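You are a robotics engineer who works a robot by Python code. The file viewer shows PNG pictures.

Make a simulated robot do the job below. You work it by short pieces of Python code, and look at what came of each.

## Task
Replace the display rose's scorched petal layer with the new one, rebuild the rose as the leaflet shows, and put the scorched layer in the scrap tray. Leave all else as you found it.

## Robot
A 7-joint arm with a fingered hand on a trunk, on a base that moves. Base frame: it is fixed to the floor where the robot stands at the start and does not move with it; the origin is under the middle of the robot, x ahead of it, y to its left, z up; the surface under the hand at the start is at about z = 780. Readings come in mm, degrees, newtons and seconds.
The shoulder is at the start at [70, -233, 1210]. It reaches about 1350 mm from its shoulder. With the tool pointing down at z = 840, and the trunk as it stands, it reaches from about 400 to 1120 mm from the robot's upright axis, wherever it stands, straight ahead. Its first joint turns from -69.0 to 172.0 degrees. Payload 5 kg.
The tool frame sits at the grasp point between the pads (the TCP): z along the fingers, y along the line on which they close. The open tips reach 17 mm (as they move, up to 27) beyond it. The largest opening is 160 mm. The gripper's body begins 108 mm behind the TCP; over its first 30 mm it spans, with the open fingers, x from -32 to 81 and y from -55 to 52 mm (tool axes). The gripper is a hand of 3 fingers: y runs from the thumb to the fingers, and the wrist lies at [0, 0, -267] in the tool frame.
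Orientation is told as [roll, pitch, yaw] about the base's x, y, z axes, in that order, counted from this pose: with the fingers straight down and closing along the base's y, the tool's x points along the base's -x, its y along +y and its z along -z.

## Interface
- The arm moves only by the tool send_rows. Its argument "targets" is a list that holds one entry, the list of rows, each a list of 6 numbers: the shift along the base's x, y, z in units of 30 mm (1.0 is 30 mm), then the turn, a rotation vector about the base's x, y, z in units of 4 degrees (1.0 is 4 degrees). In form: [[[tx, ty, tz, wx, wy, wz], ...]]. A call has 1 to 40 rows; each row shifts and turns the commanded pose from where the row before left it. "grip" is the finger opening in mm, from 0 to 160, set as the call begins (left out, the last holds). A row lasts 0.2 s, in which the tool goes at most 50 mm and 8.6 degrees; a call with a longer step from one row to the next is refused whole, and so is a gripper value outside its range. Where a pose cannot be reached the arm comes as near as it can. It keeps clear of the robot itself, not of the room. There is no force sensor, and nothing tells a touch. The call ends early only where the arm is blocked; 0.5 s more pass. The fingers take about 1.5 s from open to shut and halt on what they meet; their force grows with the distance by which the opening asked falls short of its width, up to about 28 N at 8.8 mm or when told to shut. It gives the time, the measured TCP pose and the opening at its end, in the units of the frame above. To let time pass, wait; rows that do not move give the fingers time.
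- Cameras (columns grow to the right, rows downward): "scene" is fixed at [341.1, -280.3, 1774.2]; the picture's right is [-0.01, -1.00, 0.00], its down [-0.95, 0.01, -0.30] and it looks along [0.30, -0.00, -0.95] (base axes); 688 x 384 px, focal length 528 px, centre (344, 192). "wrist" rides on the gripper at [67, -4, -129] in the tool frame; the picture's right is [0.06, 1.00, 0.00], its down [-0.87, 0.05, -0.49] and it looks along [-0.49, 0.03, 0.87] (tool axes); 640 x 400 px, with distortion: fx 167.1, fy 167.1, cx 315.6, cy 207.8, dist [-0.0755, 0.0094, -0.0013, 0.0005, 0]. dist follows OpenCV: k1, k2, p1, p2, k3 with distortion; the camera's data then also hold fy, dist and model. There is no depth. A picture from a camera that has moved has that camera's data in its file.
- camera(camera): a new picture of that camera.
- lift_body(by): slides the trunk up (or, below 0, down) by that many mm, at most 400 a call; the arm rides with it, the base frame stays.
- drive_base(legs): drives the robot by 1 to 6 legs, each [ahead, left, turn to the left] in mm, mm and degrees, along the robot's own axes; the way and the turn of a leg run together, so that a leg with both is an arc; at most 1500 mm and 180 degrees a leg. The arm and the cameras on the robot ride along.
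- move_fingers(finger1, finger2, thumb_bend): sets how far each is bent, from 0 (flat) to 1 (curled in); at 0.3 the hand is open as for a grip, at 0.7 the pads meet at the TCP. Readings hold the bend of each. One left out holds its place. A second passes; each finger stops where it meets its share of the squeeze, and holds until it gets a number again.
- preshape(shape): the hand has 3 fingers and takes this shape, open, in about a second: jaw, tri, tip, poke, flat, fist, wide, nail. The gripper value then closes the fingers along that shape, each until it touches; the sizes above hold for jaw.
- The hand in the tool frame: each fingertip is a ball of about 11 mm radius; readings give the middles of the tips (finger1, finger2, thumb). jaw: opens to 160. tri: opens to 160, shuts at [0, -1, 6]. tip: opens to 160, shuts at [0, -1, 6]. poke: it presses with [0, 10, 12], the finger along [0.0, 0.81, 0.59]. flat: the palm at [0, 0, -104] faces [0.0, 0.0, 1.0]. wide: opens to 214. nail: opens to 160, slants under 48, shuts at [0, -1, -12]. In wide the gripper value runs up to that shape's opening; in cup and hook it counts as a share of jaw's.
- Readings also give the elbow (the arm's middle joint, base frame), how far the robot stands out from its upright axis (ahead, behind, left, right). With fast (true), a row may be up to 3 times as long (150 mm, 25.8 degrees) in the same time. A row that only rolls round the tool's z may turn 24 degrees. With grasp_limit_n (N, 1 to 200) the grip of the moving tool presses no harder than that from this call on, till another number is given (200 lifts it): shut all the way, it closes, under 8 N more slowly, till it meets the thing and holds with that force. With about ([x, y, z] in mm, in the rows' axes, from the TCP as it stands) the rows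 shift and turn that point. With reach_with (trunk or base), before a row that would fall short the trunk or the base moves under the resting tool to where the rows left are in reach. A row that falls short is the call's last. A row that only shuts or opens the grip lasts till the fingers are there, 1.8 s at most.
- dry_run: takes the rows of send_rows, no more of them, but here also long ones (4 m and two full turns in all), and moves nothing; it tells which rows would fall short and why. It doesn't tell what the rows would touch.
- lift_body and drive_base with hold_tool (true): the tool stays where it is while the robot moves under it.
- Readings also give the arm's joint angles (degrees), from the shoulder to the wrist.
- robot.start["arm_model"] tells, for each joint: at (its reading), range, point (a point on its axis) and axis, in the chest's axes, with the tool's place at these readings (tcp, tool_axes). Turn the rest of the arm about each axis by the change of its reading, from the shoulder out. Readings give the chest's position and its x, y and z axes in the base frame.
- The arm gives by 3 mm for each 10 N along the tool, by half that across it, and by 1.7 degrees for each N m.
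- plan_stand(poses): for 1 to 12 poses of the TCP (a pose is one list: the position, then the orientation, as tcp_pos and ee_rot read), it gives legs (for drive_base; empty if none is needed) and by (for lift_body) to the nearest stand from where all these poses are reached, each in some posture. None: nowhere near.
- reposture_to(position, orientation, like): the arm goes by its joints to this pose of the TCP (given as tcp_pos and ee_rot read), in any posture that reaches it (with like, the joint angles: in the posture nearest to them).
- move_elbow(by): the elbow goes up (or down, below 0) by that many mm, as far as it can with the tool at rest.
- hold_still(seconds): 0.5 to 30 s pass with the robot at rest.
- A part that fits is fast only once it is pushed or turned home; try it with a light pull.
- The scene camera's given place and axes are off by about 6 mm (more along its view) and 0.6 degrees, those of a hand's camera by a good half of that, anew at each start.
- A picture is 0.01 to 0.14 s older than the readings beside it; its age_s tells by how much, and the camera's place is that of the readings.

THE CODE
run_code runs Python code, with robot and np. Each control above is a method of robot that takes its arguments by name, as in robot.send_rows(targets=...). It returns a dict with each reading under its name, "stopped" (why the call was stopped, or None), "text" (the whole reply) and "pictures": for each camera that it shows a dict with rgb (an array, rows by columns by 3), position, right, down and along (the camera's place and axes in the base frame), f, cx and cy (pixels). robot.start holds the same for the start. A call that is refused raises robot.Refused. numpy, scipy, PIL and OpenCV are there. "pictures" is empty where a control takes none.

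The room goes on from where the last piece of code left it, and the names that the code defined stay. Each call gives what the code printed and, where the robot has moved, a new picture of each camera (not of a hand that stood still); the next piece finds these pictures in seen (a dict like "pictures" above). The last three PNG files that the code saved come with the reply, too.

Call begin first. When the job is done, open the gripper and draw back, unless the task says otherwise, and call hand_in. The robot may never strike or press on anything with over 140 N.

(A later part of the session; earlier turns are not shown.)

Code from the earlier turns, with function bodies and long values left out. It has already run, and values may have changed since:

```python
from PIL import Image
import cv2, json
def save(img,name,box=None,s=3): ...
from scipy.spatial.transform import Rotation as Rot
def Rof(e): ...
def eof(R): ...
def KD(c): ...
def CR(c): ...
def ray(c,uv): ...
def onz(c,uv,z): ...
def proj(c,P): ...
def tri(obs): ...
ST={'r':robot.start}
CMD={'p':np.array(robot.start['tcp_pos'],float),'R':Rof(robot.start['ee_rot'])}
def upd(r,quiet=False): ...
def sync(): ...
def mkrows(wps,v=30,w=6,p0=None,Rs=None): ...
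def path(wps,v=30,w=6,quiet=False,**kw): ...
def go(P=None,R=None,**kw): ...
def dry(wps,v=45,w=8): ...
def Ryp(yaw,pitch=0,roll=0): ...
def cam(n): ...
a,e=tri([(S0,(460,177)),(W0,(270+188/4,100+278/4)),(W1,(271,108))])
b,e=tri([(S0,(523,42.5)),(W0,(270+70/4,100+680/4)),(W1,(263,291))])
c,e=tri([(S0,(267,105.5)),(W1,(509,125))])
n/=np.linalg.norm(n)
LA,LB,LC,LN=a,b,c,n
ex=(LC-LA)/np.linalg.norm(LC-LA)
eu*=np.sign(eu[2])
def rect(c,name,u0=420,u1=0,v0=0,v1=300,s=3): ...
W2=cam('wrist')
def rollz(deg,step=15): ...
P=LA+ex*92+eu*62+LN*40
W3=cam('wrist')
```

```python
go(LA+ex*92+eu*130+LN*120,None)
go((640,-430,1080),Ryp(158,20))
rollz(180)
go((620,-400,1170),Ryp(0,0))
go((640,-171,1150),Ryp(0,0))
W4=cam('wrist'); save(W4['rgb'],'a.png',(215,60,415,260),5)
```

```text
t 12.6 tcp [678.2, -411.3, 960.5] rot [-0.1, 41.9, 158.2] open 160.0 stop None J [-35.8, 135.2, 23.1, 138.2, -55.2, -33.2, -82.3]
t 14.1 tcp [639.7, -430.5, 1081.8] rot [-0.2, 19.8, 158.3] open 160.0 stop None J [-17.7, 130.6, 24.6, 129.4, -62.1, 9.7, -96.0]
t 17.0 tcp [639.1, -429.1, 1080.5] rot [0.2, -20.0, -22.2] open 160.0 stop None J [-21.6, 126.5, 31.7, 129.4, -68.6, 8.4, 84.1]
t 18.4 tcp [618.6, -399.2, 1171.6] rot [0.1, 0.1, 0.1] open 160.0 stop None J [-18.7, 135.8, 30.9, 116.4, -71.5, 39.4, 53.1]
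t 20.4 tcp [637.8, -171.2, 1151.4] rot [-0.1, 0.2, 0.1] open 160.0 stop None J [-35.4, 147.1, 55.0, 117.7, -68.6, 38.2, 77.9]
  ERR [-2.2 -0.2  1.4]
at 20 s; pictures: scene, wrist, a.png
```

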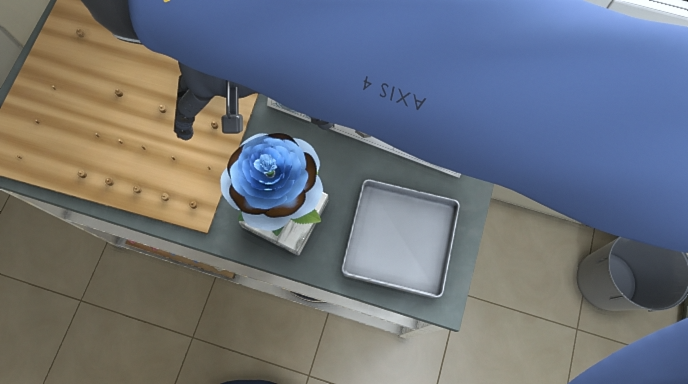

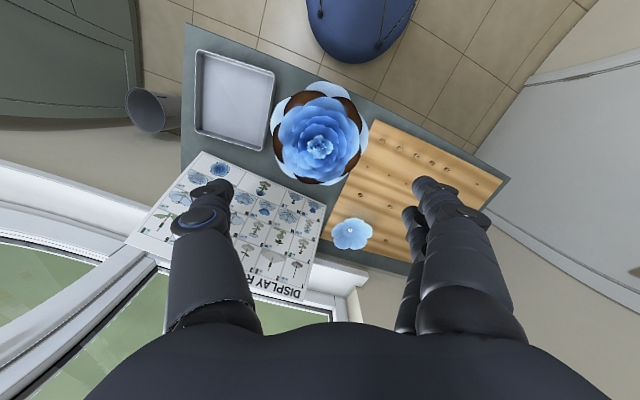

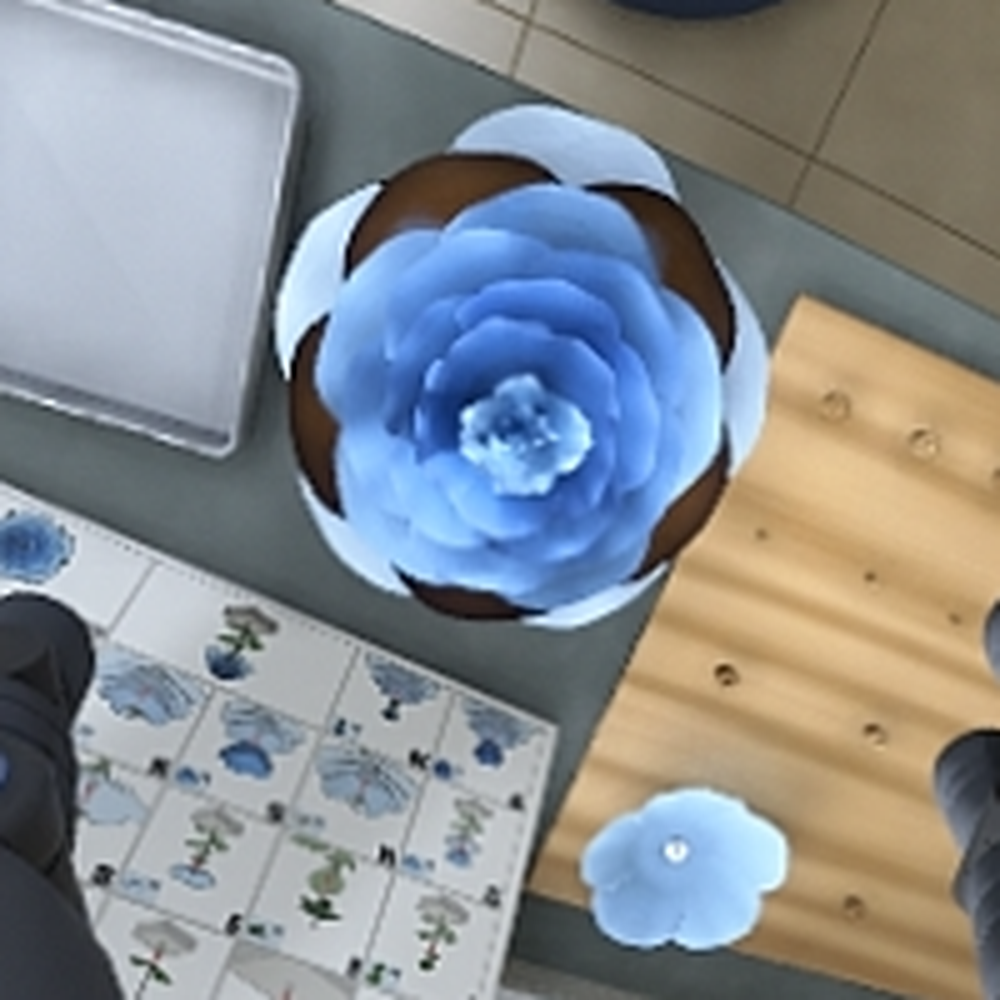

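```python
AM=robot.start['arm_model']
def fkpts(r):
    J=np.array(r['joint angles'])-np.array(AM['at'])
    pts=np.array(AM['point']+[AM['tcp']],float); ax=np.array(AM['axis'],float)
    for i in range(7):
        M=Rot.from_rotvec(ax[i]/np.linalg.norm(ax[i])*J[i],degrees=True).as_matrix()
        pts[i+1:]=(pts[i+1:]-pts[i])@M.T+pts[i]; ax[i+1:]=ax[i+1:]@M.T
    return np.array(r['chest position'])+pts@np.array(r['chest axes'])
def clear(r=None,c=(606,-171,1030)):
    r=r or ST['r']; q=fkpts(r); c=np.array(c,float); out=[]
    for a,b in zip(q[2:-1],q[3:]):
        t=np.clip(np.dot(c-a,b-a)/np.dot(b-a,b-a),0,1); out.append(round(float(np.linalg.norm(a+t*(b-a)-c))))
    return out
print(fkpts(ST['r']),clear())
for P in [(628,8,810),(660,120,810),(796,-22,830),(980,114,830),(923,-34,830),(730,361,830),(606,-171,1000),(562,-392,830)]:
    rows,_,_=mkrows([((P[0],P[1],1130),None),(P,None)],v=200,w=30)
    print(P,robot.dry_run(targets=[rows])['text'].split('\n')[0])
```

```text
[[  71.2 -142.1 1210.5]
 [  71.2 -230.1 1210.7]
 [ 153.3 -321.4 1326.1]
 [ 372.1 -508.5 1596.4]
 [ 577.5 -149.5 1495.2]
 [ 634.5 -162.3 1421.2]
 [ 634.4 -162.7 1366.2]
 [ 634.4 -164.4 1154.5]] [561, 467, 392, 338, 128]
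(628, 8, 810) would fall short: row 1, 2, 3 (row 1: joint 2, 5 at its end (1 is at the shoulder); short by 121.0 mm and 0.0 degrees; another posture of the arm reaches the last pose; with reach_with the robot looks for a place from which the rows are in reach)
(660, 120, 810) would fall short: row 1, 2, 3, 4 (row 1: joint 2, 5 at its end (1 is at the shoulder); short by 91.0 mm and 0.0 degrees; another posture of the arm reaches the last pose; with reach_with the robot looks for a place from which the rows are in reach)
(796, -22, 830) would fall short: row 1, 2, 3, 4 (row 1: joint 2, 5 at its end (1 is at the shoulder); short by 57.0 mm and 0.0 degrees; another posture of the arm reaches the last pose; with reach_with the robot looks for a place from which the rows are in reach)
(980, 114, 830) would fall short: row 1, 2, 3, 4, 5 (row 1: joint 2, 5 at its end (1 is at the shoulder); short by 96.0 mm and 0.0 degrees; another posture of the arm reaches the last pose; with reach_with the robot looks for a place from which the rows are in reach)
(923, -34, 830) would fall short: row 1, 2, 3, 4 (row 1: joint 2, 5 at its end (1 is at the shoulder); short by 98.0 mm and 0.0 degrees; another posture of the arm reaches the last pose; with reach_with the robot looks for a place from which the rows are in reach)
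(730, 361, 830) would fall short: row 1, 2, 3, 4, 5 (row 1: joint 2, 5 at its end (1 is at the shoulder); short by 126.0 mm and 1.0 degrees; another posture of the arm reaches the last pose; with reach_with the robot looks for a place from which the rows are in reach)
(606, -171, 1000) every row is in reach
(562, -392, 830) every row is in reach
at 20 s; pictures: scene, wrist
```

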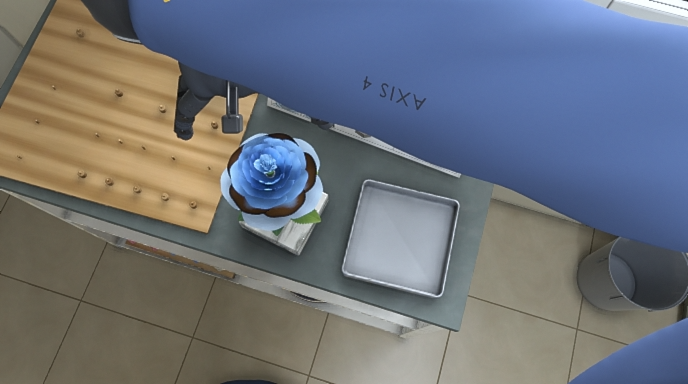

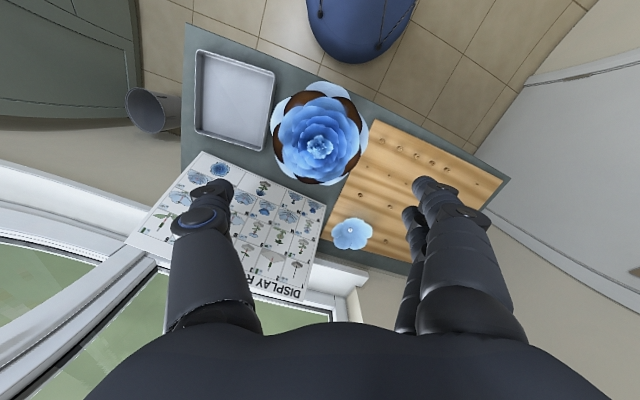

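```python
for uv in [(480,148),(520,85),(570,5)]: print('wall',onz(W4,uv,0))
from scipy.optimize import least_squares
PT=np.array(AM['point']+[AM['tcp']],float);AX=np.array(AM['axis'],float);AX/=np.linalg.norm(AX,axis=1)[:,None]
RNG=np.array(AM['range']);TA=np.array(AM['tool_axes']).T
def fk(J):
    d=np.radians(np.array(J)-AM['at']);M=np.eye(3);t=np.zeros(3);out=[]
    for i in range(7):
        out.append(M@PT[i]+t)
        Mi=cv2.Rodrigues(AX[i]*d[i])[0]; t=t+M@(PT[i]-Mi@PT[i]); M=M@Mi
    out.append(M@PT[7]+t)
    return np.array(out),M@TA
def ik(P,R,base,J0):
    Rb=Rot.from_euler('z',base[3],degrees=True).as_matrix()
    Pl=Rb.T@(np.array(P)-base[:3]);Rl=Rb.T@R
    mid=RNG.mean(1);h=(RNG[:,1]-RNG[:,0])/2
    def f(J):
        q,M=fk(J); return np.r_[q[7]-Pl,300*Rot.from_matrix(M@Rl.T).as_rotvec(),3*((J-mid)/h)**4]
    s=least_squares(f,np.clip(J0,RNG[:,0]+1,RNG[:,1]-1),bounds=(RNG[:,0],RNG[:,1]))
    return s.x,np.linalg.norm(s.fun[:6]),min((s.x-RNG[:,0]).min(),(RNG[:,1]-s.x).min()),fk(s.x)[0]@Rb.T+base[:3]
keyp=[(606,-171,1150),(606,-171,1000),(660,120,1130),(660,120,810),(870,180,1130),(980,114,830),(923,-34,1130),(562,-392,830),(562,-392,1130)]
for base in [(0,300,1210,0),(0,400,1210,0),(0,400,1350,0),(50,400,1300,0),(0,300,1350,0),(0,200,1400,10)]:
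    print(base,[ (round(a[1]),round(a[2])) for a in [ik(P,Ryp(0),np.array(base,float),ST['r']['joint angles']) for P in keyp]])
```

```text
wall [ 672.5 1119.9    0. ]
wall [ 239.5 1205.9    0. ]
wall [-117.9 1228.3    0. ]
(0, 300, 1210, 0) [(0, 12), (0, 19), (0, 1), (0, 0), (63, 0), (113, 0), (24, 0), (0, 30), (0, 14)]
(0, 400, 1210, 0) [(0, 13), (0, 20), (0, 6), (0, 7), (28, 0), (78, 0), (10, 0), (0, 31), (0, 14)]
(0, 400, 1350, 0) [(0, 20), (0, 25), (0, 9), (15, 0), (14, 0), (137, 0), (0, 0), (0, 21), (0, 22)]
(50, 400, 1300, 0) [(0, 18), (0, 25), (0, 10), (0, 1), (0, 0), (84, 0), (0, 2), (0, 34), (0, 20)]
(0, 300, 1350, 0) [(0, 18), (0, 21), (0, 2), (62, 0), (58, 0), (172, 0), (4, 0), (0, 20), (0, 22)]
(0, 200, 1400, 10) [(0, 15), (0, 17), (0, 4), (84, 0), (32, 0), (159, 0), (0, 2), (0, 29), (0, 24)]
at 20 s; pictures: none, as the robot has not moved
```

```python
rng=np.random.default_rng(0)
def ikall(P,R,base,n=10):
    out=[]
    for k in range(n):
        J0=RNG[:,0]+rng.random(7)*(RNG[:,1]-RNG[:,0])
        J,e,m,q=ik(P,R,np.array(base,float),J0)
        if e<2 and not any(np.abs(J-o[0]).max()<15 for o in out): out.append((J,m,q[3]))
    return out
for P in [(606,-171,1100),(870,180,830),(980,114,830)]:
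    print(P)
    for o in ikall(P,Ryp(0),(0,300,1210,0),14): print('  ',o[0],round(o[1]),o[2])
print(robot.plan_stand(poses=[list(P)+[0,0,0] for P in keyp])['text'])
```

```text
(606, -171, 1100)
   [142.6 -15.2 125.  117.9  50.5  36.7  80.4] 8 [ 416.4  193.1 1636.1]
   [ 153.2   58.4 -143.   115.6  -82.6   28.    44.5] 1 [ 233.8 -392.3 1480.9]
   [-16.9 132.4  17.4 117.  -65.1  33.3  47.6] 15 [ 212.5 -332.3 1574.2]
(870, 180, 830)
   [ 105.9   21.9 -121.6   84.   -65.8   17.5   61.8] 18 [ 584.4 -105.7 1341.3]
(980, 114, 830)
   [ 102.4   17.5 -124.3   61.5  -68.    25.    45.3] 16 [ 603.   -66.  1310.5]
   [106.9 -20.1 136.4  64.   59.4  31.2 134.1] 3 [ 587.4  241.8 1342.6]
legs: [[75.0, 75.0, 0.0]]
by: 0.0
at 20 s; pictures: scene, wrist
```

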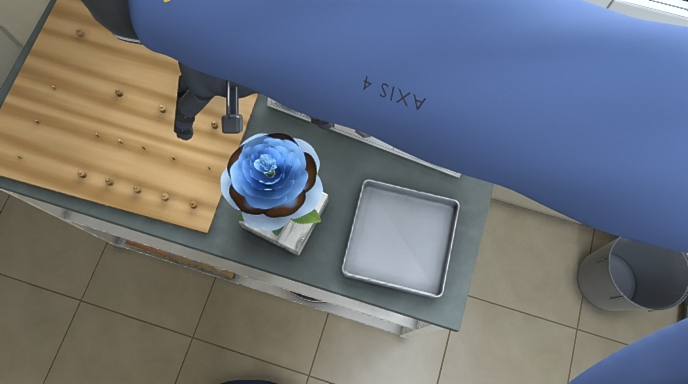

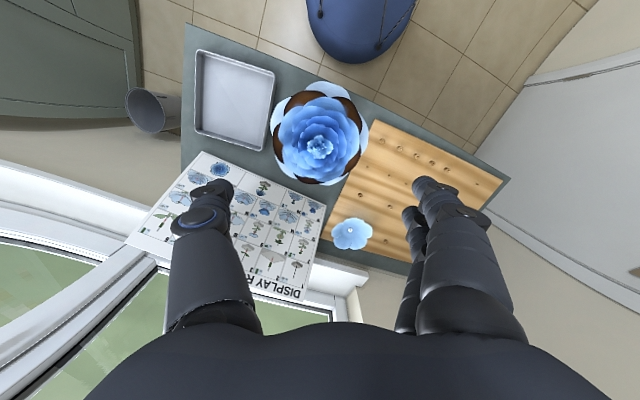

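```python
import time,itertools
keyp=[(606,-171,1170),(606,-171,1000),(660,120,1130),(660,120,810),(870,180,1100),(980,114,830),(923,-34,1100),(562,-392,850)]
t0=time.time();res=[]
for x,y,z,h in itertools.product([100,200],[350,500],[1210,1330],[0,20,40]):
    o=[ik(P,Ryp(h),np.array((x,y,z,h),float),[-20,125,20,110,-60,20,60]) for P in keyp]
    res.append((min(a[2] if a[1]<2 else -a[1] for a in o),'A',(x,y,z,h),[round(a[2]) for a in o]))
for x,y,z,h in itertools.product([0,-80],[0,200],[1210,1350,1480],[0,-20]):
    o=[ik(P,Ryp(h),np.array((x,y,z,h),float),[105,22,-120,84,-65,17,60]) for P in keyp]
    res.append((min(a[2] if a[1]<2 else -a[1] for a in o),'B',(x,y,z,h),[round(a[2]) for a in o]))
res.sort(key=lambda a:-a[0])
for a in res[:20]: print(a)
print(time.time()-t0)
```

```text
(np.float64(11.529329328174558), 'B', (0, 0, 1350, 0), [16, 18, 23, 21, 17, 12, 17, 15])
(np.float64(10.482468179905453), 'B', (0, 200, 1480, 0), [10, 15, 20, 21, 19, 18, 17, 22])
(np.float64(9.729688006167123), 'B', (0, 0, 1210, 0), [14, 17, 22, 22, 15, 14, 15, 10])
(np.float64(7.673256284055327), 'B', (0, 200, 1350, 0), [8, 11, 19, 20, 18, 17, 15, 12])
(np.float64(7.202966163099575), 'A', (100, 500, 1330, 20), [11, 20, 7, 15, 21, 8, 22, 30])
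(np.float64(4.8731855862851035), 'B', (-80, 200, 1210, 0), [7, 10, 17, 20, 13, 10, 5, 6])
(np.float64(4.7263953944682555), 'A', (100, 500, 1210, 20), [5, 13, 11, 9, 15, 21, 16, 22])
(np.float64(4.318417501137759), 'A', (200, 500, 1210, 0), [10, 20, 7, 4, 8, 7, 11, 29])
(np.float64(4.267808467272516), 'A', (100, 350, 1210, 20), [7, 11, 7, 4, 12, 13, 15, 19])
(np.float64(2.2881334200561696), 'A', (100, 350, 1330, 20), [12, 11, 2, 10, 15, 3, 20, 27])
(np.float64(1.572041190379963), 'B', (-80, 200, 1350, 0), [10, 13, 19, 20, 16, 2, 13, 14])
(np.float64(0.5583671654471232), 'B', (0, 200, 1210, 0), [5, 8, 18, 20, 17, 16, 12, 1])
(np.float64(0.40290330652661055), 'A', (100, 500, 1210, 0), [12, 22, 13, 16, 3, 0, 5, 31])
(np.float64(6.084235337766586e-10), 'A', (200, 350, 1210, 0), [12, 6, 3, 1, 1, 0, 8, 25])
(np.float64(4.583000645652646e-13), 'B', (0, 200, 1210, -20), [15, 18, 22, 22, 8, 0, 12, 14])
(np.float64(1.4210854715202004e-14), 'A', (200, 500, 1330, 0), [17, 20, 2, 7, 10, 0, 15, 37])
(np.float64(-2.4357811251165606), 'B', (0, 0, 1480, 0), [18, 19, 22, 21, 18, 0, 18, 20])
(np.float64(-9.071085479471872), 'B', (0, 200, 1350, -20), [17, 19, 23, 21, 10, 0, 16, 17])
(np.float64(-9.311165747834416), 'A', (200, 500, 1210, 20), [0, 7, 1, 0, 17, 27, 16, 17])
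(np.float64(-18.448192524156603), 'B', (-80, 200, 1480, 0), [12, 16, 20, 21, 17, 0, 15, 21])
58.75052499771118
at 20 s; pictures: none, as the robot has not moved
```

```python
for base in [(0,100,1400,0),(30,60,1380,0)]:
  print(base)
  for P in keyp+[(500,-400,1250)]:
    J,e,m,q=ik(P,Ryp(0),np.array(base,float),[105,22,-120,84,-65,17,60])
    print(P,J,round(e),round(m),q[3],q[4])
```

```text
(0, 100, 1400, 0)
(606, -171, 1170) [ 130.3   47.9 -126.2  126.3  -70.9   18.5   73. ] 0 13 [ 384.3 -522.3 1646. ] [ 577.5 -162.3 1526.1]
(606, -171, 1000) [ 109.4   49.4 -122.3  124.3  -68.5    1.1   71.5] 0 16 [ 440.7 -531.8 1515.7] [ 604.3 -170.4 1360.9]
(660, 120, 1130) [ 119.7   17.5 -117.6  112.8  -62.4   19.4   93.2] 0 22 [ 548.8 -262.4 1658.7] [ 628.8  118.3 1485.6]
(660, 120, 810) [  87.7   16.6 -116.8  101.1  -63.1   -7.    83.3] 0 21 [ 613.5 -255.2 1365.5] [ 671.5  118.7 1170.2]
(870, 180, 1100) [ 111.4    4.2 -122.    76.   -65.1   28.1   71.9] 0 19 [ 597.1 -135.6 1589.8] [ 827.9  193.8 1449.8]
(980, 114, 830) [  84.4   -1.1 -117.8   39.2  -67.3   17.6   45.2] 0 17 [ 623.3  -83.1 1331.4] [ 959.7  134.1 1186.5]
(923, -34, 1100) [ 111.2   18.4 -125.2   75.2  -67.3   26.7   55.9] 0 17 [ 579.8 -274.3 1580. ] [ 887.9  -10.3 1450.8]
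(562, -392, 850) [  84.1   72.6 -108.9  114.2  -68.   -11.1   39.7] 0 16 [ 266.8 -652.2 1372.2] [ 573.6 -405.9 1209.1]
(500, -400, 1250) [ 159.4   67.  -147.   128.1  -84.    23.2   50. ] 39 0 [ 179.8 -634.7 1616.9] [ 491.3 -345.3 1593.1]
(30, 60, 1380, 0)
(606, -171, 1170) [ 132.2   45.2 -124.   130.4  -69.7   20.6   80.1] 0 14 [ 419.6 -542.4 1649.4] [ 573.5 -165.3 1524.9]
(606, -171, 1000) [ 111.8   46.  -122.3  129.1  -67.9    1.9   79.2] 0 15 [ 487.2 -548.3 1519.3] [ 603.  -170.4 1360.8]
(660, 120, 1130) [ 121.7   14.1 -115.7  114.3  -61.4   21.2   98.6] 0 23 [ 575.  -269.6 1660.2] [ 626.4  115.  1484.6]
(660, 120, 810) [  90.    12.7 -117.4  103.9  -63.    -6.2   89.7] 0 21 [ 651.9 -257.7 1366.2] [ 670.3  120.  1170.3]
(870, 180, 1100) [ 113.6    2.1 -121.    78.7  -64.5   29.    76.7] 0 19 [ 619.3 -154.2 1590.4] [ 825.5  190.5 1449.1]
(980, 114, 830) [  87.1   -0.5 -117.6   48.   -66.8   16.1   52.5] 0 17 [ 656.4 -129.  1337.6] [ 959.3  129.9 1187.2]
(923, -34, 1100) [ 113.7   17.4 -124.7   80.4  -66.6   27.    61.7] 0 17 [ 603.8 -304.1 1583.7] [ 885.4  -13.7 1450.7]
(562, -392, 850) [  87.6   72.2 -111.7  121.   -69.4  -12.4   46.6] 0 15 [ 300.6 -691.2 1362.7] [ 576.7 -405.9 1208.7]
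(500, -400, 1250) [ 164.6   65.4 -147.   134.   -84.    27.5   55.8] 26 0 [ 193.6 -668.  1619.2] [ 475.4 -349.6 1595. ]
at 20 s; pictures: none, as the robot has not moved
```

```python
go((600,-400,1190),Ryp(0))
upd(robot.drive_base(legs=[[0,100,0]]))
upd(robot.lift_body(by=190))
print(ST['r']['text'])
try:
    r=robot.reposture_to(position=[680,-200,1220],orientation=[0,0,0],like=[130,45,-126,115,-70,22,70]); upd(r); print(r['text'])
except robot.Refused as e: print('refused',e)
sync()
```

```text
t 22.5 tcp [599.4, -397.2, 1191.2] rot [0.3, -0.1, 0.1] open 160.0 stop None J [-15.6, 135.8, 30.4, 117.5, -72.6, 41.4, 52.9]
  ERR [-0.6  2.8  1.2]
t 24.0 tcp [598.9, -296.7, 1190.3] rot [-0.1, 0.1, 0.1] open 160.0 stop None J [-15.6, 136.0, 30.4, 117.5, -72.6, 41.3, 53.0]
t 26.9 tcp [600.5, -298.1, 1379.9] rot [0.0, 0.1, 0.1] open 160.0 stop None J [-15.6, 136.1, 30.4, 117.5, -72.6, 41.5, 53.0]
time_s: 26.9
tcp_pos: [600.5, -298.1, 1379.9]
ee_rot: [0.0, 0.1, 0.1]
opening: 160.0
shape: jaw
bend: [0.3, 0.3, 0.3]
fingertips: [[14.4, 90.0, 5.5], [-15.6, 90.1, 6.1], [0.2, -93.1, 4.3]]
joint angles: [-15.6, 136.1, 30.4, 117.5, -72.6, 41.5, 53.0]
elbow: [211.8, -508.7, 1793.6]
trunk travel left (down, up): [-790.0, 150.0]
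robot x, y, heading: [-1.1, 104.3, -0.4]
stands out: [666.0, 280.0, 280.0, 719.0]
chest position: [4.9, 93.7, 1397.9]
chest axes: [[1.0, -0.002, -0.003], [0.002, 1.0, 0.0048], [0.003, -0.0048, 1.0]]
refused it found no way there; nothing moved
at 27 s; pictures: scene, wrist
```

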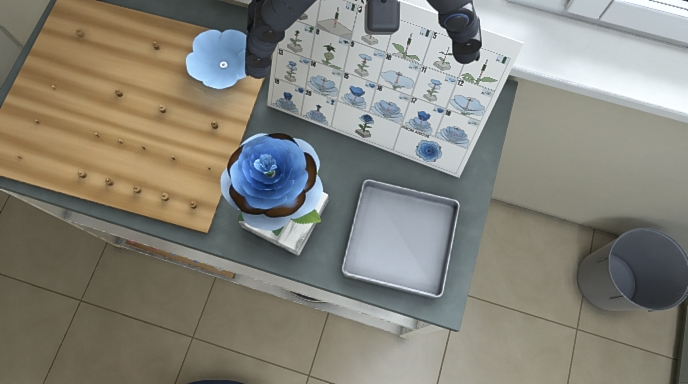

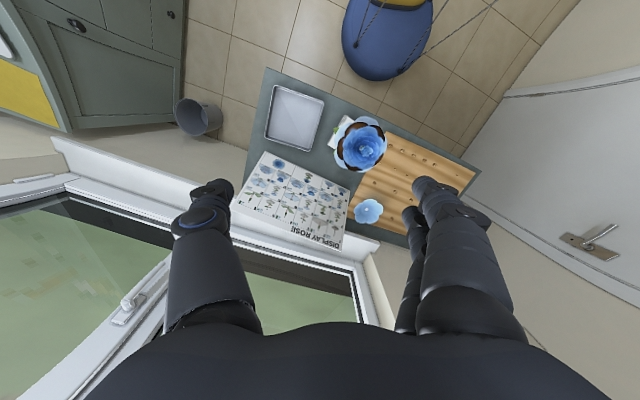

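```python
BASE=np.array([4.9,93.7,1398,0])
for P in [(600,-300,1200),(550,-450,1200),(450,-600,1200),(400,-650,1150),(350,-600,1150),(500,-500,1150)]:
    A=ik(P,Ryp(0),BASE,[-20,125,20,110,-60,20,60]);B=ik(P,Ryp(0),BASE,[130,60,-126,115,-70,22,70])
    print(P,A[0],round(A[1]),round(A[2]),B[0],round(B[1]),round(B[2]))
```

```text
(600, -300, 1200) [-28.4 130.5  26.7 124.6 -62.1  23.9  59.9] 0 17 [ 140.    58.5 -133.9  123.7  -77.4   20.6   57.9] 0 7
(550, -450, 1200) [-10.6 126.4   1.9 122.  -60.9  24.6  42.5] 0 21 [ 152.7   70.3 -147.   119.8  -84.    17.5   40.8] 26 0
(450, -600, 1200) [ 10.3 126.8 -26.6 118.3 -60.2  25.6  23. ] 0 20 [ 147.3   79.3 -147.   107.2  -84.    10.9   23.7] 173 0
(400, -650, 1150) [ 16.4 125.1 -39.2 117.4 -57.6  21.6  16.5] 0 22 [ 16.4 125.1 -39.2 117.4 -57.6  21.6  16.5] 0 22
(350, -600, 1150) [ 25.1 126.8 -44.3 126.6 -59.3  18.7  19.9] 0 17 [ 25.1 126.8 -44.3 126.6 -59.3  18.7  19.9] 0 17
(500, -500, 1150) [ -3.5 123.3 -11.4 123.9 -58.5  19.6  37.1] 0 20 [ 147.8   76.7 -147.   119.2  -84.    10.8   37. ] 70 0
at 27 s; pictures: none, as the robot has not moved
```

```python
for P,R in [((700,-400,1300),Ryp(20,-60)),((650,-450,1300),Ryp(20,-50))]:
    A=ik(P,R,BASE,[-20,125,20,110,-60,20,60]);B=ik(P,R,BASE,[100,60,-100,115,-40,22,70])
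    print(P,A[0],round(A[1]),round(A[2]),B[0],round(B[1]),round(B[2]))
dry([((700,-400,1330),Ryp(20,-60))])
```

```text
(700, -400, 1300) [-19.2  77.3  42.  127.5 -55.9  -6.7   8.4] 0 17 [ 67.9  99.2 -59.5 128.1 -35.8  -3.9  12. ] 0 16
(650, -450, 1300) [ 54.4 105.3 -44.6 126.2 -43.4   5.8  13.3] 0 18 [ 54.5 105.3 -44.6 126.2 -43.4   5.8  13.3] 0 18
every row is in reach
fingertips at the last pose, as now bent (base frame): [[665.0, -315.0, 1315.0], [679.0, -310.0, 1341.0], [734.0, -484.0, 1328.0]]
at 27 s; pictures: scene, wrist
```

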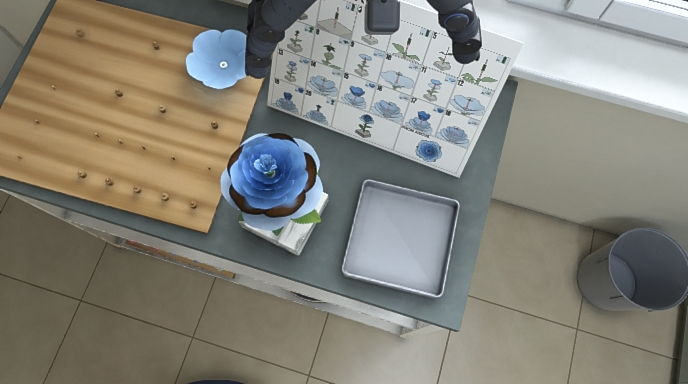

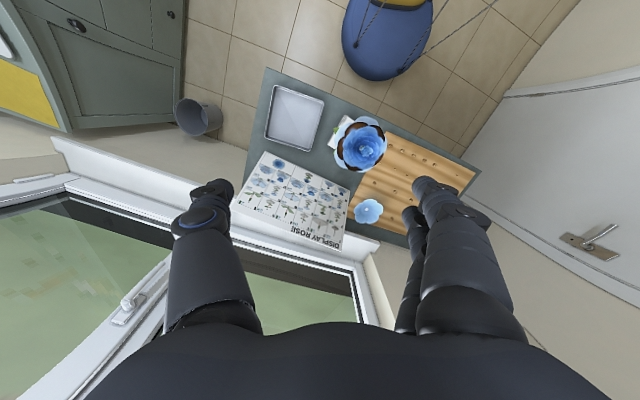

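```python
go((700,-400,1330),Ryp(20,-60))
def repo(P,R,like):
    try:
        r=robot.reposture_to(position=list(map(float,P)),orientation=list(map(float,eof(R))),like=list(map(float,like))); upd(r); print(r['elbow']); CMD['p']=np.array(P,float);CMD['R']=R; return True
    except robot.Refused as e: print('refused',e); return False
if repo((700,-400,1300),Ryp(20,-60),[80,90,-70,128,-36,-4,12]):
    repo((700,-200,1230),Ryp(0,0),[130,45,-126,115,-70,22,70])
```

```text
t 29.7 tcp [699.2, -400.6, 1330.7] rot [0.0, -60.1, 20.0] open 160.0 stop None J [1.3, 74.7, 30.8, 127.5, -66.1, -6.9, 10.5]
t 36.2 tcp [699.5, -400.2, 1299.8] rot [0.1, -59.8, 20.1] open 160.0 stop None J [72.3, 97.9, -60.6, 128.4, -39.5, -4.2, 12.9]
[32.7, -691.0, 1425.5]
t 41.6 tcp [700.5, -200.3, 1230.4] rot [0.3, 0.0, 0.1] open 160.0 stop None J [136.1, 42.3, -130.8, 112.9, -71.0, 27.1, 63.0]
[385.9, -488.2, 1689.6]
at 42 s; pictures: scene, wrist
```

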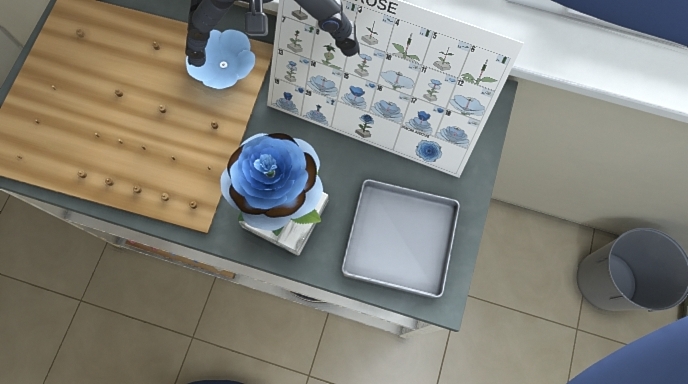

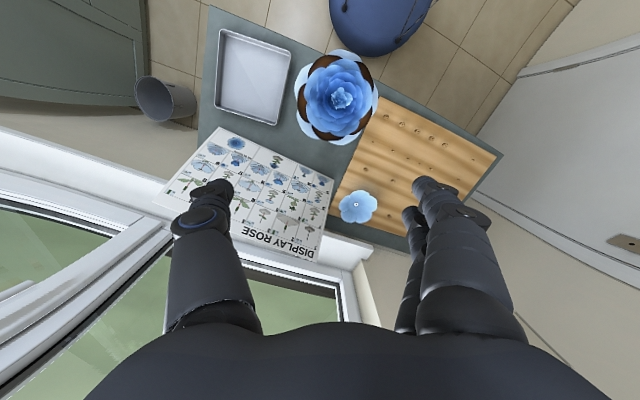

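```python
V={}
def snap(name,scene=False):
    c=cam('wrist'); c['tcp']=np.array(ST['r']['tcp_pos'],float); c['R']=Rof(ST['r']['ee_rot']); c['r']=ST['r']; V[name]=c
    if scene: V[name+'_s']=cam('scene')
    return c
def zoom(c,P,half=50,s=8,name=None,flip=False):
    uv=proj(c,P)[0] if len(P)==3 else P
    x0,y0=int(round(uv[0]))-half,int(round(uv[1]))-half
    im=Image.fromarray(c['rgb']).crop((x0,y0,x0+2*half,y0+2*half)).resize((2*half*s,2*half*s),Image.BICUBIC)
    if name: im.save(name); print(name,'origin',x0,y0,'scale',s)
    return im
go((800,60,1130),Ryp(0)); snap('b0')
go((830,60,900)); snap('b1'); print(clear())
go((910,10,890),Ryp(0)); snap('b2'); print(clear())
save(V['b1']['rgb'],'a.png',None,2)
zoom(V['b2'],(923,-34,815),80,6,'b.png')
```

```text
t 44.1 tcp [800.5, 61.0, 1130.8] rot [0.0, 0.1, 0.1] open 160.0 stop None J [119.1, 17.1, -123.5, 96.3, -63.0, 24.8, 76.7]
t 46.0 tcp [831.5, 59.4, 899.1] rot [0.2, 0.1, 0.1] open 160.0 stop None J [100.5, 14.6, -126.0, 86.5, -57.2, 11.9, 72.0]
[448, 362, 353, 335, 324]
t 47.3 tcp [910.1, 9.7, 890.0] rot [0.3, 0.1, 0.1] open 160.0 stop None J [98.0, 14.6, -126.0, 73.5, -58.8, 16.6, 60.8]
[420, 356, 377, 362, 355]
b.png origin 201 102 scale 6
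at 47 s; pictures: scene, wrist, a.png, b.png
```

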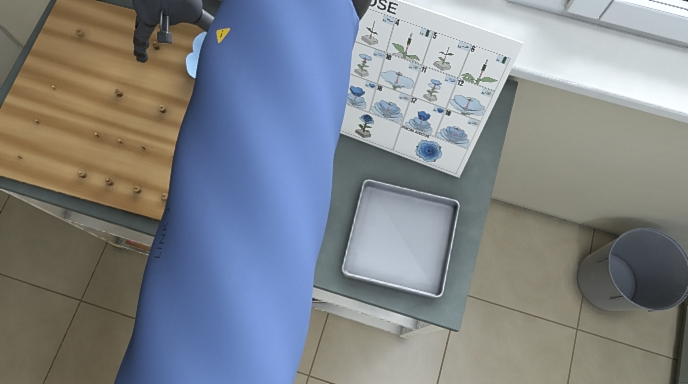

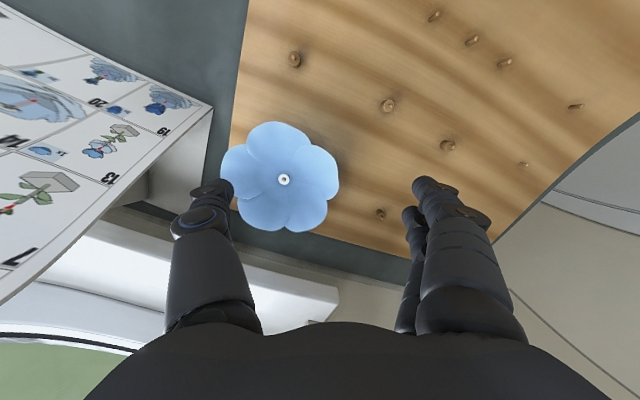

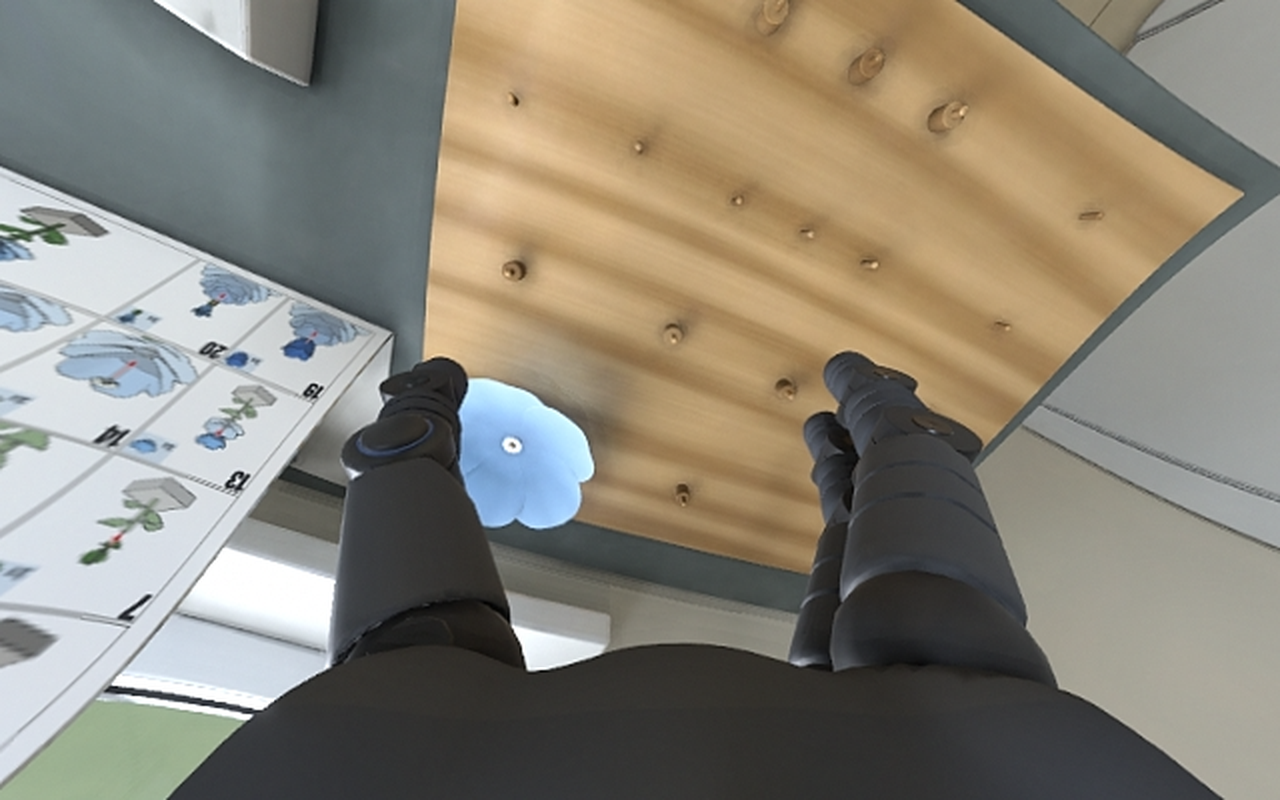

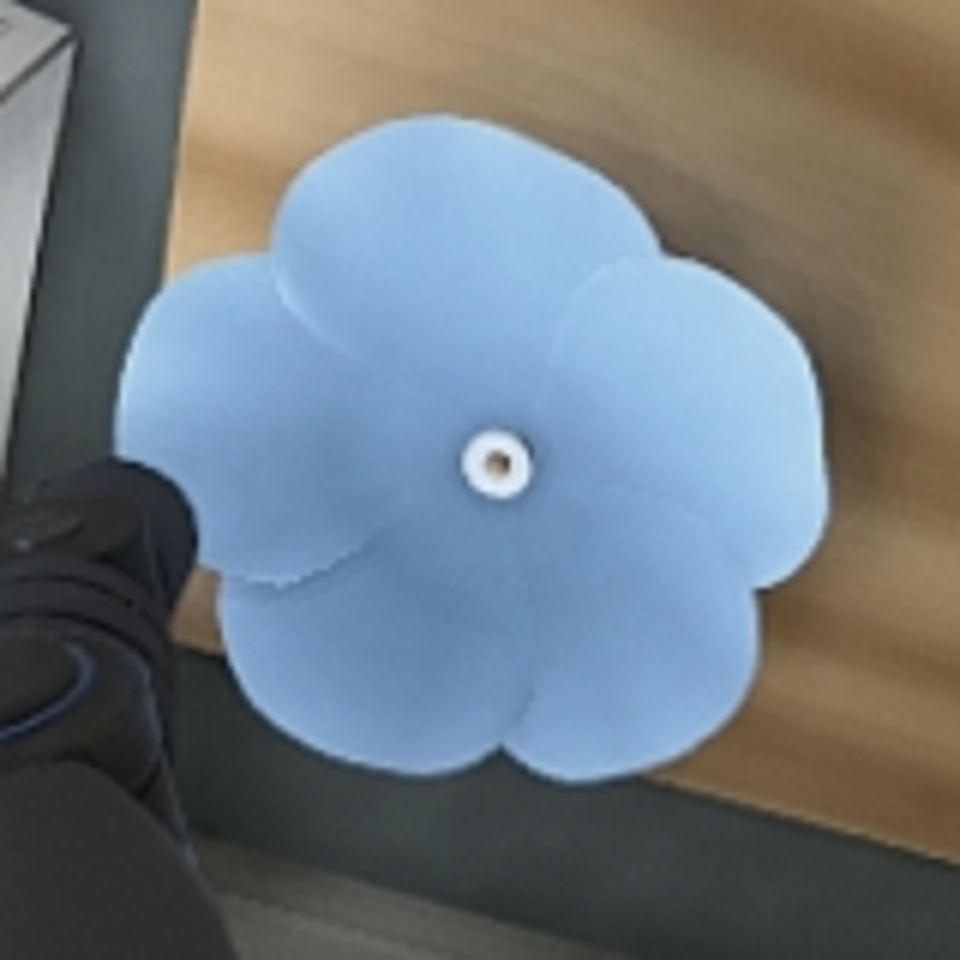

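```python
views=[((890,0,900),Ryp(40)),((890,0,900),Ryp(85)),((880,20,910),Ryp(130)),((860,20,905),Ryp(170)),((860,30,905),Ryp(120,20)),((870,40,900),Ryp(60,0)),
       ((860,20,880),Ryp(-10,-25)),((900,40,890),Ryp(-50,-20)),((915,20,885),Ryp(-85,-25)),((920,-5,880),Ryp(-85,0)),((860,40,960),Ryp(-40,0))]
for i,(P,R) in enumerate(views):
    go(P,R,w=8); snap('c%d'%i)
ims=[zoom(V['c%d'%i],(923,-34,812),60,3) for i in range(len(views))]
def sheet(ims,name,nc=4):
    w,h=ims[0].size; nr=(len(ims)+nc-1)//nc; S=Image.new('RGB',(w*min(nc,len(ims)),h*nr))
    for i,im in enumerate(ims): S.paste(im,(i%nc*w,i//nc*h))
    S.save(name)
sheet(ims,'a.png')
```

```text
t 48.7 tcp [889.8, -0.5, 898.6] rot [0.2, 0.1, 40.0] open 160.0 stop None J [99.1, 16.7, -126.2, 78.1, -58.5, 15.0, 22.8]
t 50.3 tcp [891.4, 0.1, 899.3] rot [0.3, -0.1, 85.3] open 160.0 stop None J [99.7, 16.4, -126.8, 78.2, -58.2, 15.7, -22.2]
t 52.0 tcp [880.1, 19.6, 910.6] rot [0.1, -0.3, 130.0] open 160.0 stop None J [100.7, 15.5, -126.9, 80.0, -57.9, 15.8, -64.5]
t 53.5 tcp [859.8, 18.4, 904.5] rot [0.0, -0.1, 170.0] open 160.0 stop None J [100.7, 16.5, -126.8, 83.4, -57.5, 13.6, -102.6]
t 55.4 tcp [861.3, 29.1, 905.7] rot [-0.1, 19.8, 120.0] open 160.0 stop None J [97.6, 9.5, -122.7, 83.4, -73.3, -3.8, -46.2]
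t 57.5 tcp [871.3, 37.9, 901.9] rot [0.1, 0.0, 59.9] open 160.0 stop None J [92.4, 18.2, -111.4, 78.5, -70.2, 6.1, 0.9]
  ERR [ 1.3 -2.1  1.9]
t 60.1 tcp [860.7, 17.6, 880.8] rot [0.2, -25.1, -9.9] open 160.0 stop None J [84.9, 25.7, -104.9, 96.2, -68.3, -31.4, 78.2]
  ERR [ 0.7 -2.4  0.8]
t 61.8 tcp [900.1, 40.1, 889.8] rot [-0.2, -19.8, -50.2] open 160.0 stop None J [91.1, 10.6, -115.5, 76.4, -74.7, -11.0, 117.6]
t 63.4 tcp [915.4, 17.1, 886.0] rot [0.2, -24.6, -85.1] open 160.0 stop None J [94.1, -0.1, -128.0, 61.3, -78.7, 7.5, 145.8]
  ERR [ 0.4 -2.9  1. ]
t 64.7 tcp [919.6, -5.3, 879.6] rot [-0.2, -0.2, -84.8] open 160.0 stop None J [94.6, 16.4, -119.8, 70.6, -64.5, 13.0, 140.8]
t 66.5 tcp [859.9, 39.1, 961.4] rot [0.2, 0.1, -40.3] open 160.0 stop None J [103.8, 16.3, -123.6, 84.6, -61.5, 15.6, 108.5]
at 67 s; pictures: scene, wrist, a.png
```

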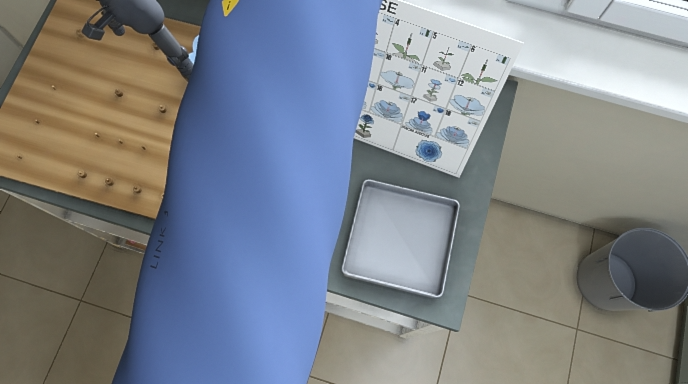

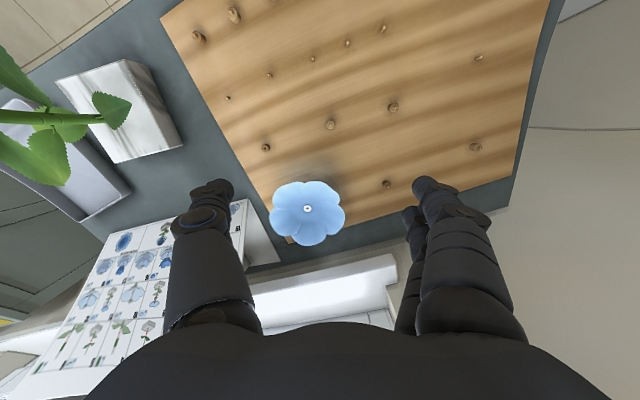

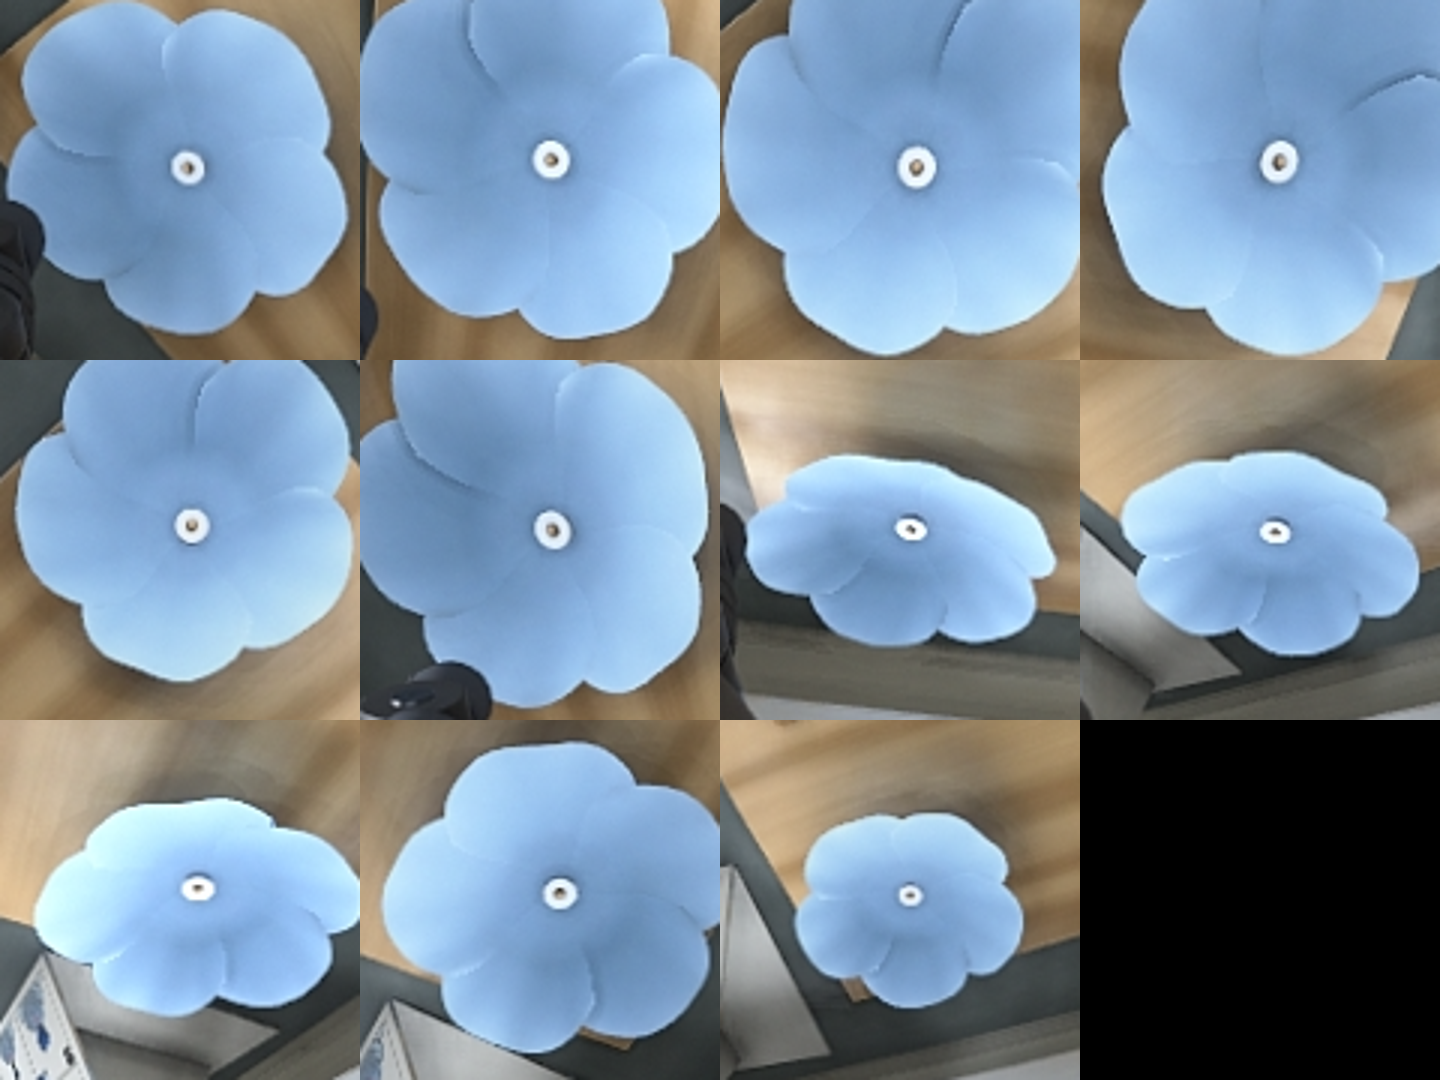

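```python
from scipy import ndimage as ndi
def hubc(c,uv,half=14,thr=None,up=6):
    x0,y0=int(round(uv[0]))-half,int(round(uv[1]))-half
    im=c['rgb'][y0:y0+2*half,x0:x0+2*half].astype(np.float32)
    im=cv2.resize(im,None,fx=up,fy=up,interpolation=cv2.INTER_CUBIC)
    g=im[...,0]*.7+im[...,1]*.3
    t=thr or (np.median(g)+np.percentile(g,98.5))/2
    m=g>t; lab,n=ndi.label(m)
    k=1+np.argmax(ndi.sum(m,lab,range(1,n+1))); m=ndi.binary_fill_holes(lab==k)
    cs=cv2.findContours(m.astype(np.uint8),cv2.RETR_EXTERNAL,cv2.CHAIN_APPROX_NONE)[0]
    h=cv2.convexHull(max(cs,key=len)); mm=np.zeros(m.shape,np.uint8); cv2.fillPoly(mm,[h],1)
    yy,xx=np.nonzero(mm)
    e=cv2.fitEllipse(h) if len(h)>5 else (0,(0,0),0)
    return np.array([x0+(xx.mean()+.5)/up-.5,y0+(yy.mean()+.5)/up-.5]),np.array(e[1])/up
names=['b0','b1','b2']+['c%d'%i for i in range(11)]
obs=[]
for k in names:
    c=V[k]; uv=proj(c,(925,-29,812))[0]
    try:
        q,ax=hubc(c,uv,10 if k!='b0' else 6); obs.append((k,q)); print(k,q,uv,ax,np.linalg.norm(c['position']-[925,-29,812])*ax[1]/167)
    except Exception as e: print(k,e)
def fixcam(c,x):
    M=CR(c); d=dict(c)
    dR=Rot.from_rotvec(x[3:6],degrees=True).as_matrix()
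    M2=dR@M; d['right'],d['down'],d['along']=M2
    d['position']=np.array(c['position'])+M.T@x[:3]
    return d
def f(x):
    return np.r_[np.concatenate([proj(fixcam(V[k],x),x[6:9])[0]-q for k,q in obs])/0.4,x[:3]/3,x[3:6]/0.35]
s=least_squares(f,np.r_[np.zeros(6),925,-29,812]); 
np.set_printoptions(precision=2); print(s.x); print(s.fun[:-6].reshape(-1,2).T*.4); print(np.sqrt(np.diag(np.linalg.inv(s.jac.T@s.jac))))
```

```text
b0 [281.2 185.8] [281.3 187.8] [4.7 5.3] 15.599044930731798
b1 [255.5 222.2] [254.9 226.4] [7.1 9.5] 15.91768938352
b2 [283.4 179. ] [284.9 182.9] [10.1 11.3] 15.116146120308995
c0 [281.3 168.7] [281.  175.8] [10.1 11.1] 15.491109049573597
c1 [291.  141.8] [286.5 149.9] [ 7.9 10.5] 13.924592879975922
c2 [323.7 107.3] [316.6 113.4] [ 8.4 11.6] 15.81885672769665
c3 [359.2 108.8] [351.9 113.1] [ 9.4 12.5] 16.90778764770388
c4 [305.7 124.6] [299.6 131.1] [ 9.5 10.9] 16.01158470760513
c5 [253.8 135.4] [251.1 142.2] [11.  12.8] 17.812746083734687
c6 [288.2 188.1] [289.1 193. ] [ 6.8 10.1] 14.983835873804177
c7 [298.5 192.1] [297.2 194.2] [6.9 9.8] 14.633726248720047
c8 [322.5 180. ] [319.1 182. ] [ 7.5 10.5] 14.416222052135835
c9 [320.3 195.5] [315.8 195.1] [ 9.6 10.8] 14.052397837029144
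c10 [306.9 208.1] [306.6 209.4] [6.4 7.5] 14.363479399940642
[ -4.7    4.01  -3.47   0.12   0.13  -0.38 925.73 -36.04 807.05]
[[ 0.11  0.26  1.02  0.02 -0.93 -0.13  0.63 -0.08 -0.47  0.65  0.09 -0.2  -0.95  0.04]
 [ 0.13 -0.06  0.17  0.41 -0.63 -0.85  0.87  0.85 -0.68  0.34 -0.19  0.32 -0.33 -0.17]]
[0.83 0.99 1.39 0.18 0.18 0.25 0.34 0.41 0.95]
at 67 s; pictures: none, as the robot has not moved
```

```python
def hubc2(c,uv,half=12,up=6):
    x0,y0=int(round(uv[0]))-half,int(round(uv[1]))-half
    im=c['rgb'][y0:y0+2*half,x0:x0+2*half].astype(np.float32)
    im=cv2.resize(im,None,fx=up,fy=up,interpolation=cv2.INTER_CUBIC)
    g=im[...,0]; t=(np.median(g)+min(235,np.percentile(g,99)))/2
    m=(g>t)|(im[...,0]-im[...,2]>-15); lab,n=ndi.label(m)
    k=1+np.argmax(ndi.sum(m,lab,range(1,n+1))); m=lab==k
    yy,xx=np.nonzero(m); h=cv2.convexHull(np.c_[xx,yy].astype(np.int32)); mm=np.zeros(m.shape,np.uint8); cv2.fillPoly(mm,[h],1)
    yy,xx=np.nonzero(mm); ev=np.sqrt(np.linalg.eigvalsh(np.cov(xx,yy)))*4/up
    return np.array([x0+(xx.mean()+.5)/up-.5,y0+(yy.mean()+.5)/up-.5]),ev
obs2=[]
for k,q in obs:
    q2,ev=hubc2(V[k],q,12 if k!='b0' else 6); obs2.append((k,q2)); print(k,q2-q,ev)
obs=obs2
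s=least_squares(f,s.x); print(s.x); print(s.fun[:-6].reshape(-1,2).T*.4)
HE=s.x[:6].copy()
# overlay fingertips
c=V['c10']
for nm,cc in [('a.png',c),('b.png',fixcam(c,HE))]:
    im=cv2.resize(c['rgb'][150:250,170:470],None,fx=5,fy=5,interpolation=cv2.INTER_CUBIC).copy()
    for t in c['r']['fingertips']:
        P=c['tcp']+c['R']@np.array(t); d=P-cc['position']; d/=np.linalg.norm(d); u=np.cross(d,[0,0,1.]);u/=np.linalg.norm(u);w=np.cross(d,u)
        for a in np.linspace(0,6.28,40):
            q=proj(cc,P+11*(np.cos(a)*u+np.sin(a)*w))[0]; cv2.circle(im,(int((q[0]-170+.5)*5),int((q[1]-150+.5)*5)),1,(255,0,0),-1)
    Image.fromarray(im).save(nm)
```

```text
b0 [ 0.01 -0.01] [4.72 5.26]
b1 [ 0.03 -0.01] [7.44 9.75]
b2 [0.01 0.  ] [10.24 11.27]
c0 [-0.1  -1.25] [10.16 11.05]
c1 [ 0.31 -3.08] [11.61 12.5 ]
c2 [ 2.54 -0.99] [12.27 13.39]
c3 [ 2.83 -0.32] [11.82 13.72]
c4 [ 0.89 -0.79] [10.82 11.02]
c5 [-0.12 -1.21] [11.04 12.76]
c6 [-0.   -0.01] [ 6.87 10.34]
c7 [0.02 0.02] [ 6.97 10.05]
c8 [-0.   -0.05] [ 7.66 10.95]
c9 [-0.04  0.01] [ 9.8  10.77]
c10 [-0.  0.] [6.4  7.46]
[ -5.6    4.13  -2.2    0.07   0.21  -0.46 925.5  -37.62 806.16]
[[ 0.03 -0.05  0.62  0.07 -0.4  -0.83 -0.01  0.5  -0.21  0.32  0.07  0.3  -0.38  0.  ]
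 [ 0.01 -0.33 -0.34  0.47  0.74 -1.28  0.67  0.59 -1.08 -0.13 -0.15  0.58  0.36  0.03]]
at 67 s; pictures: a.png, b.png
```

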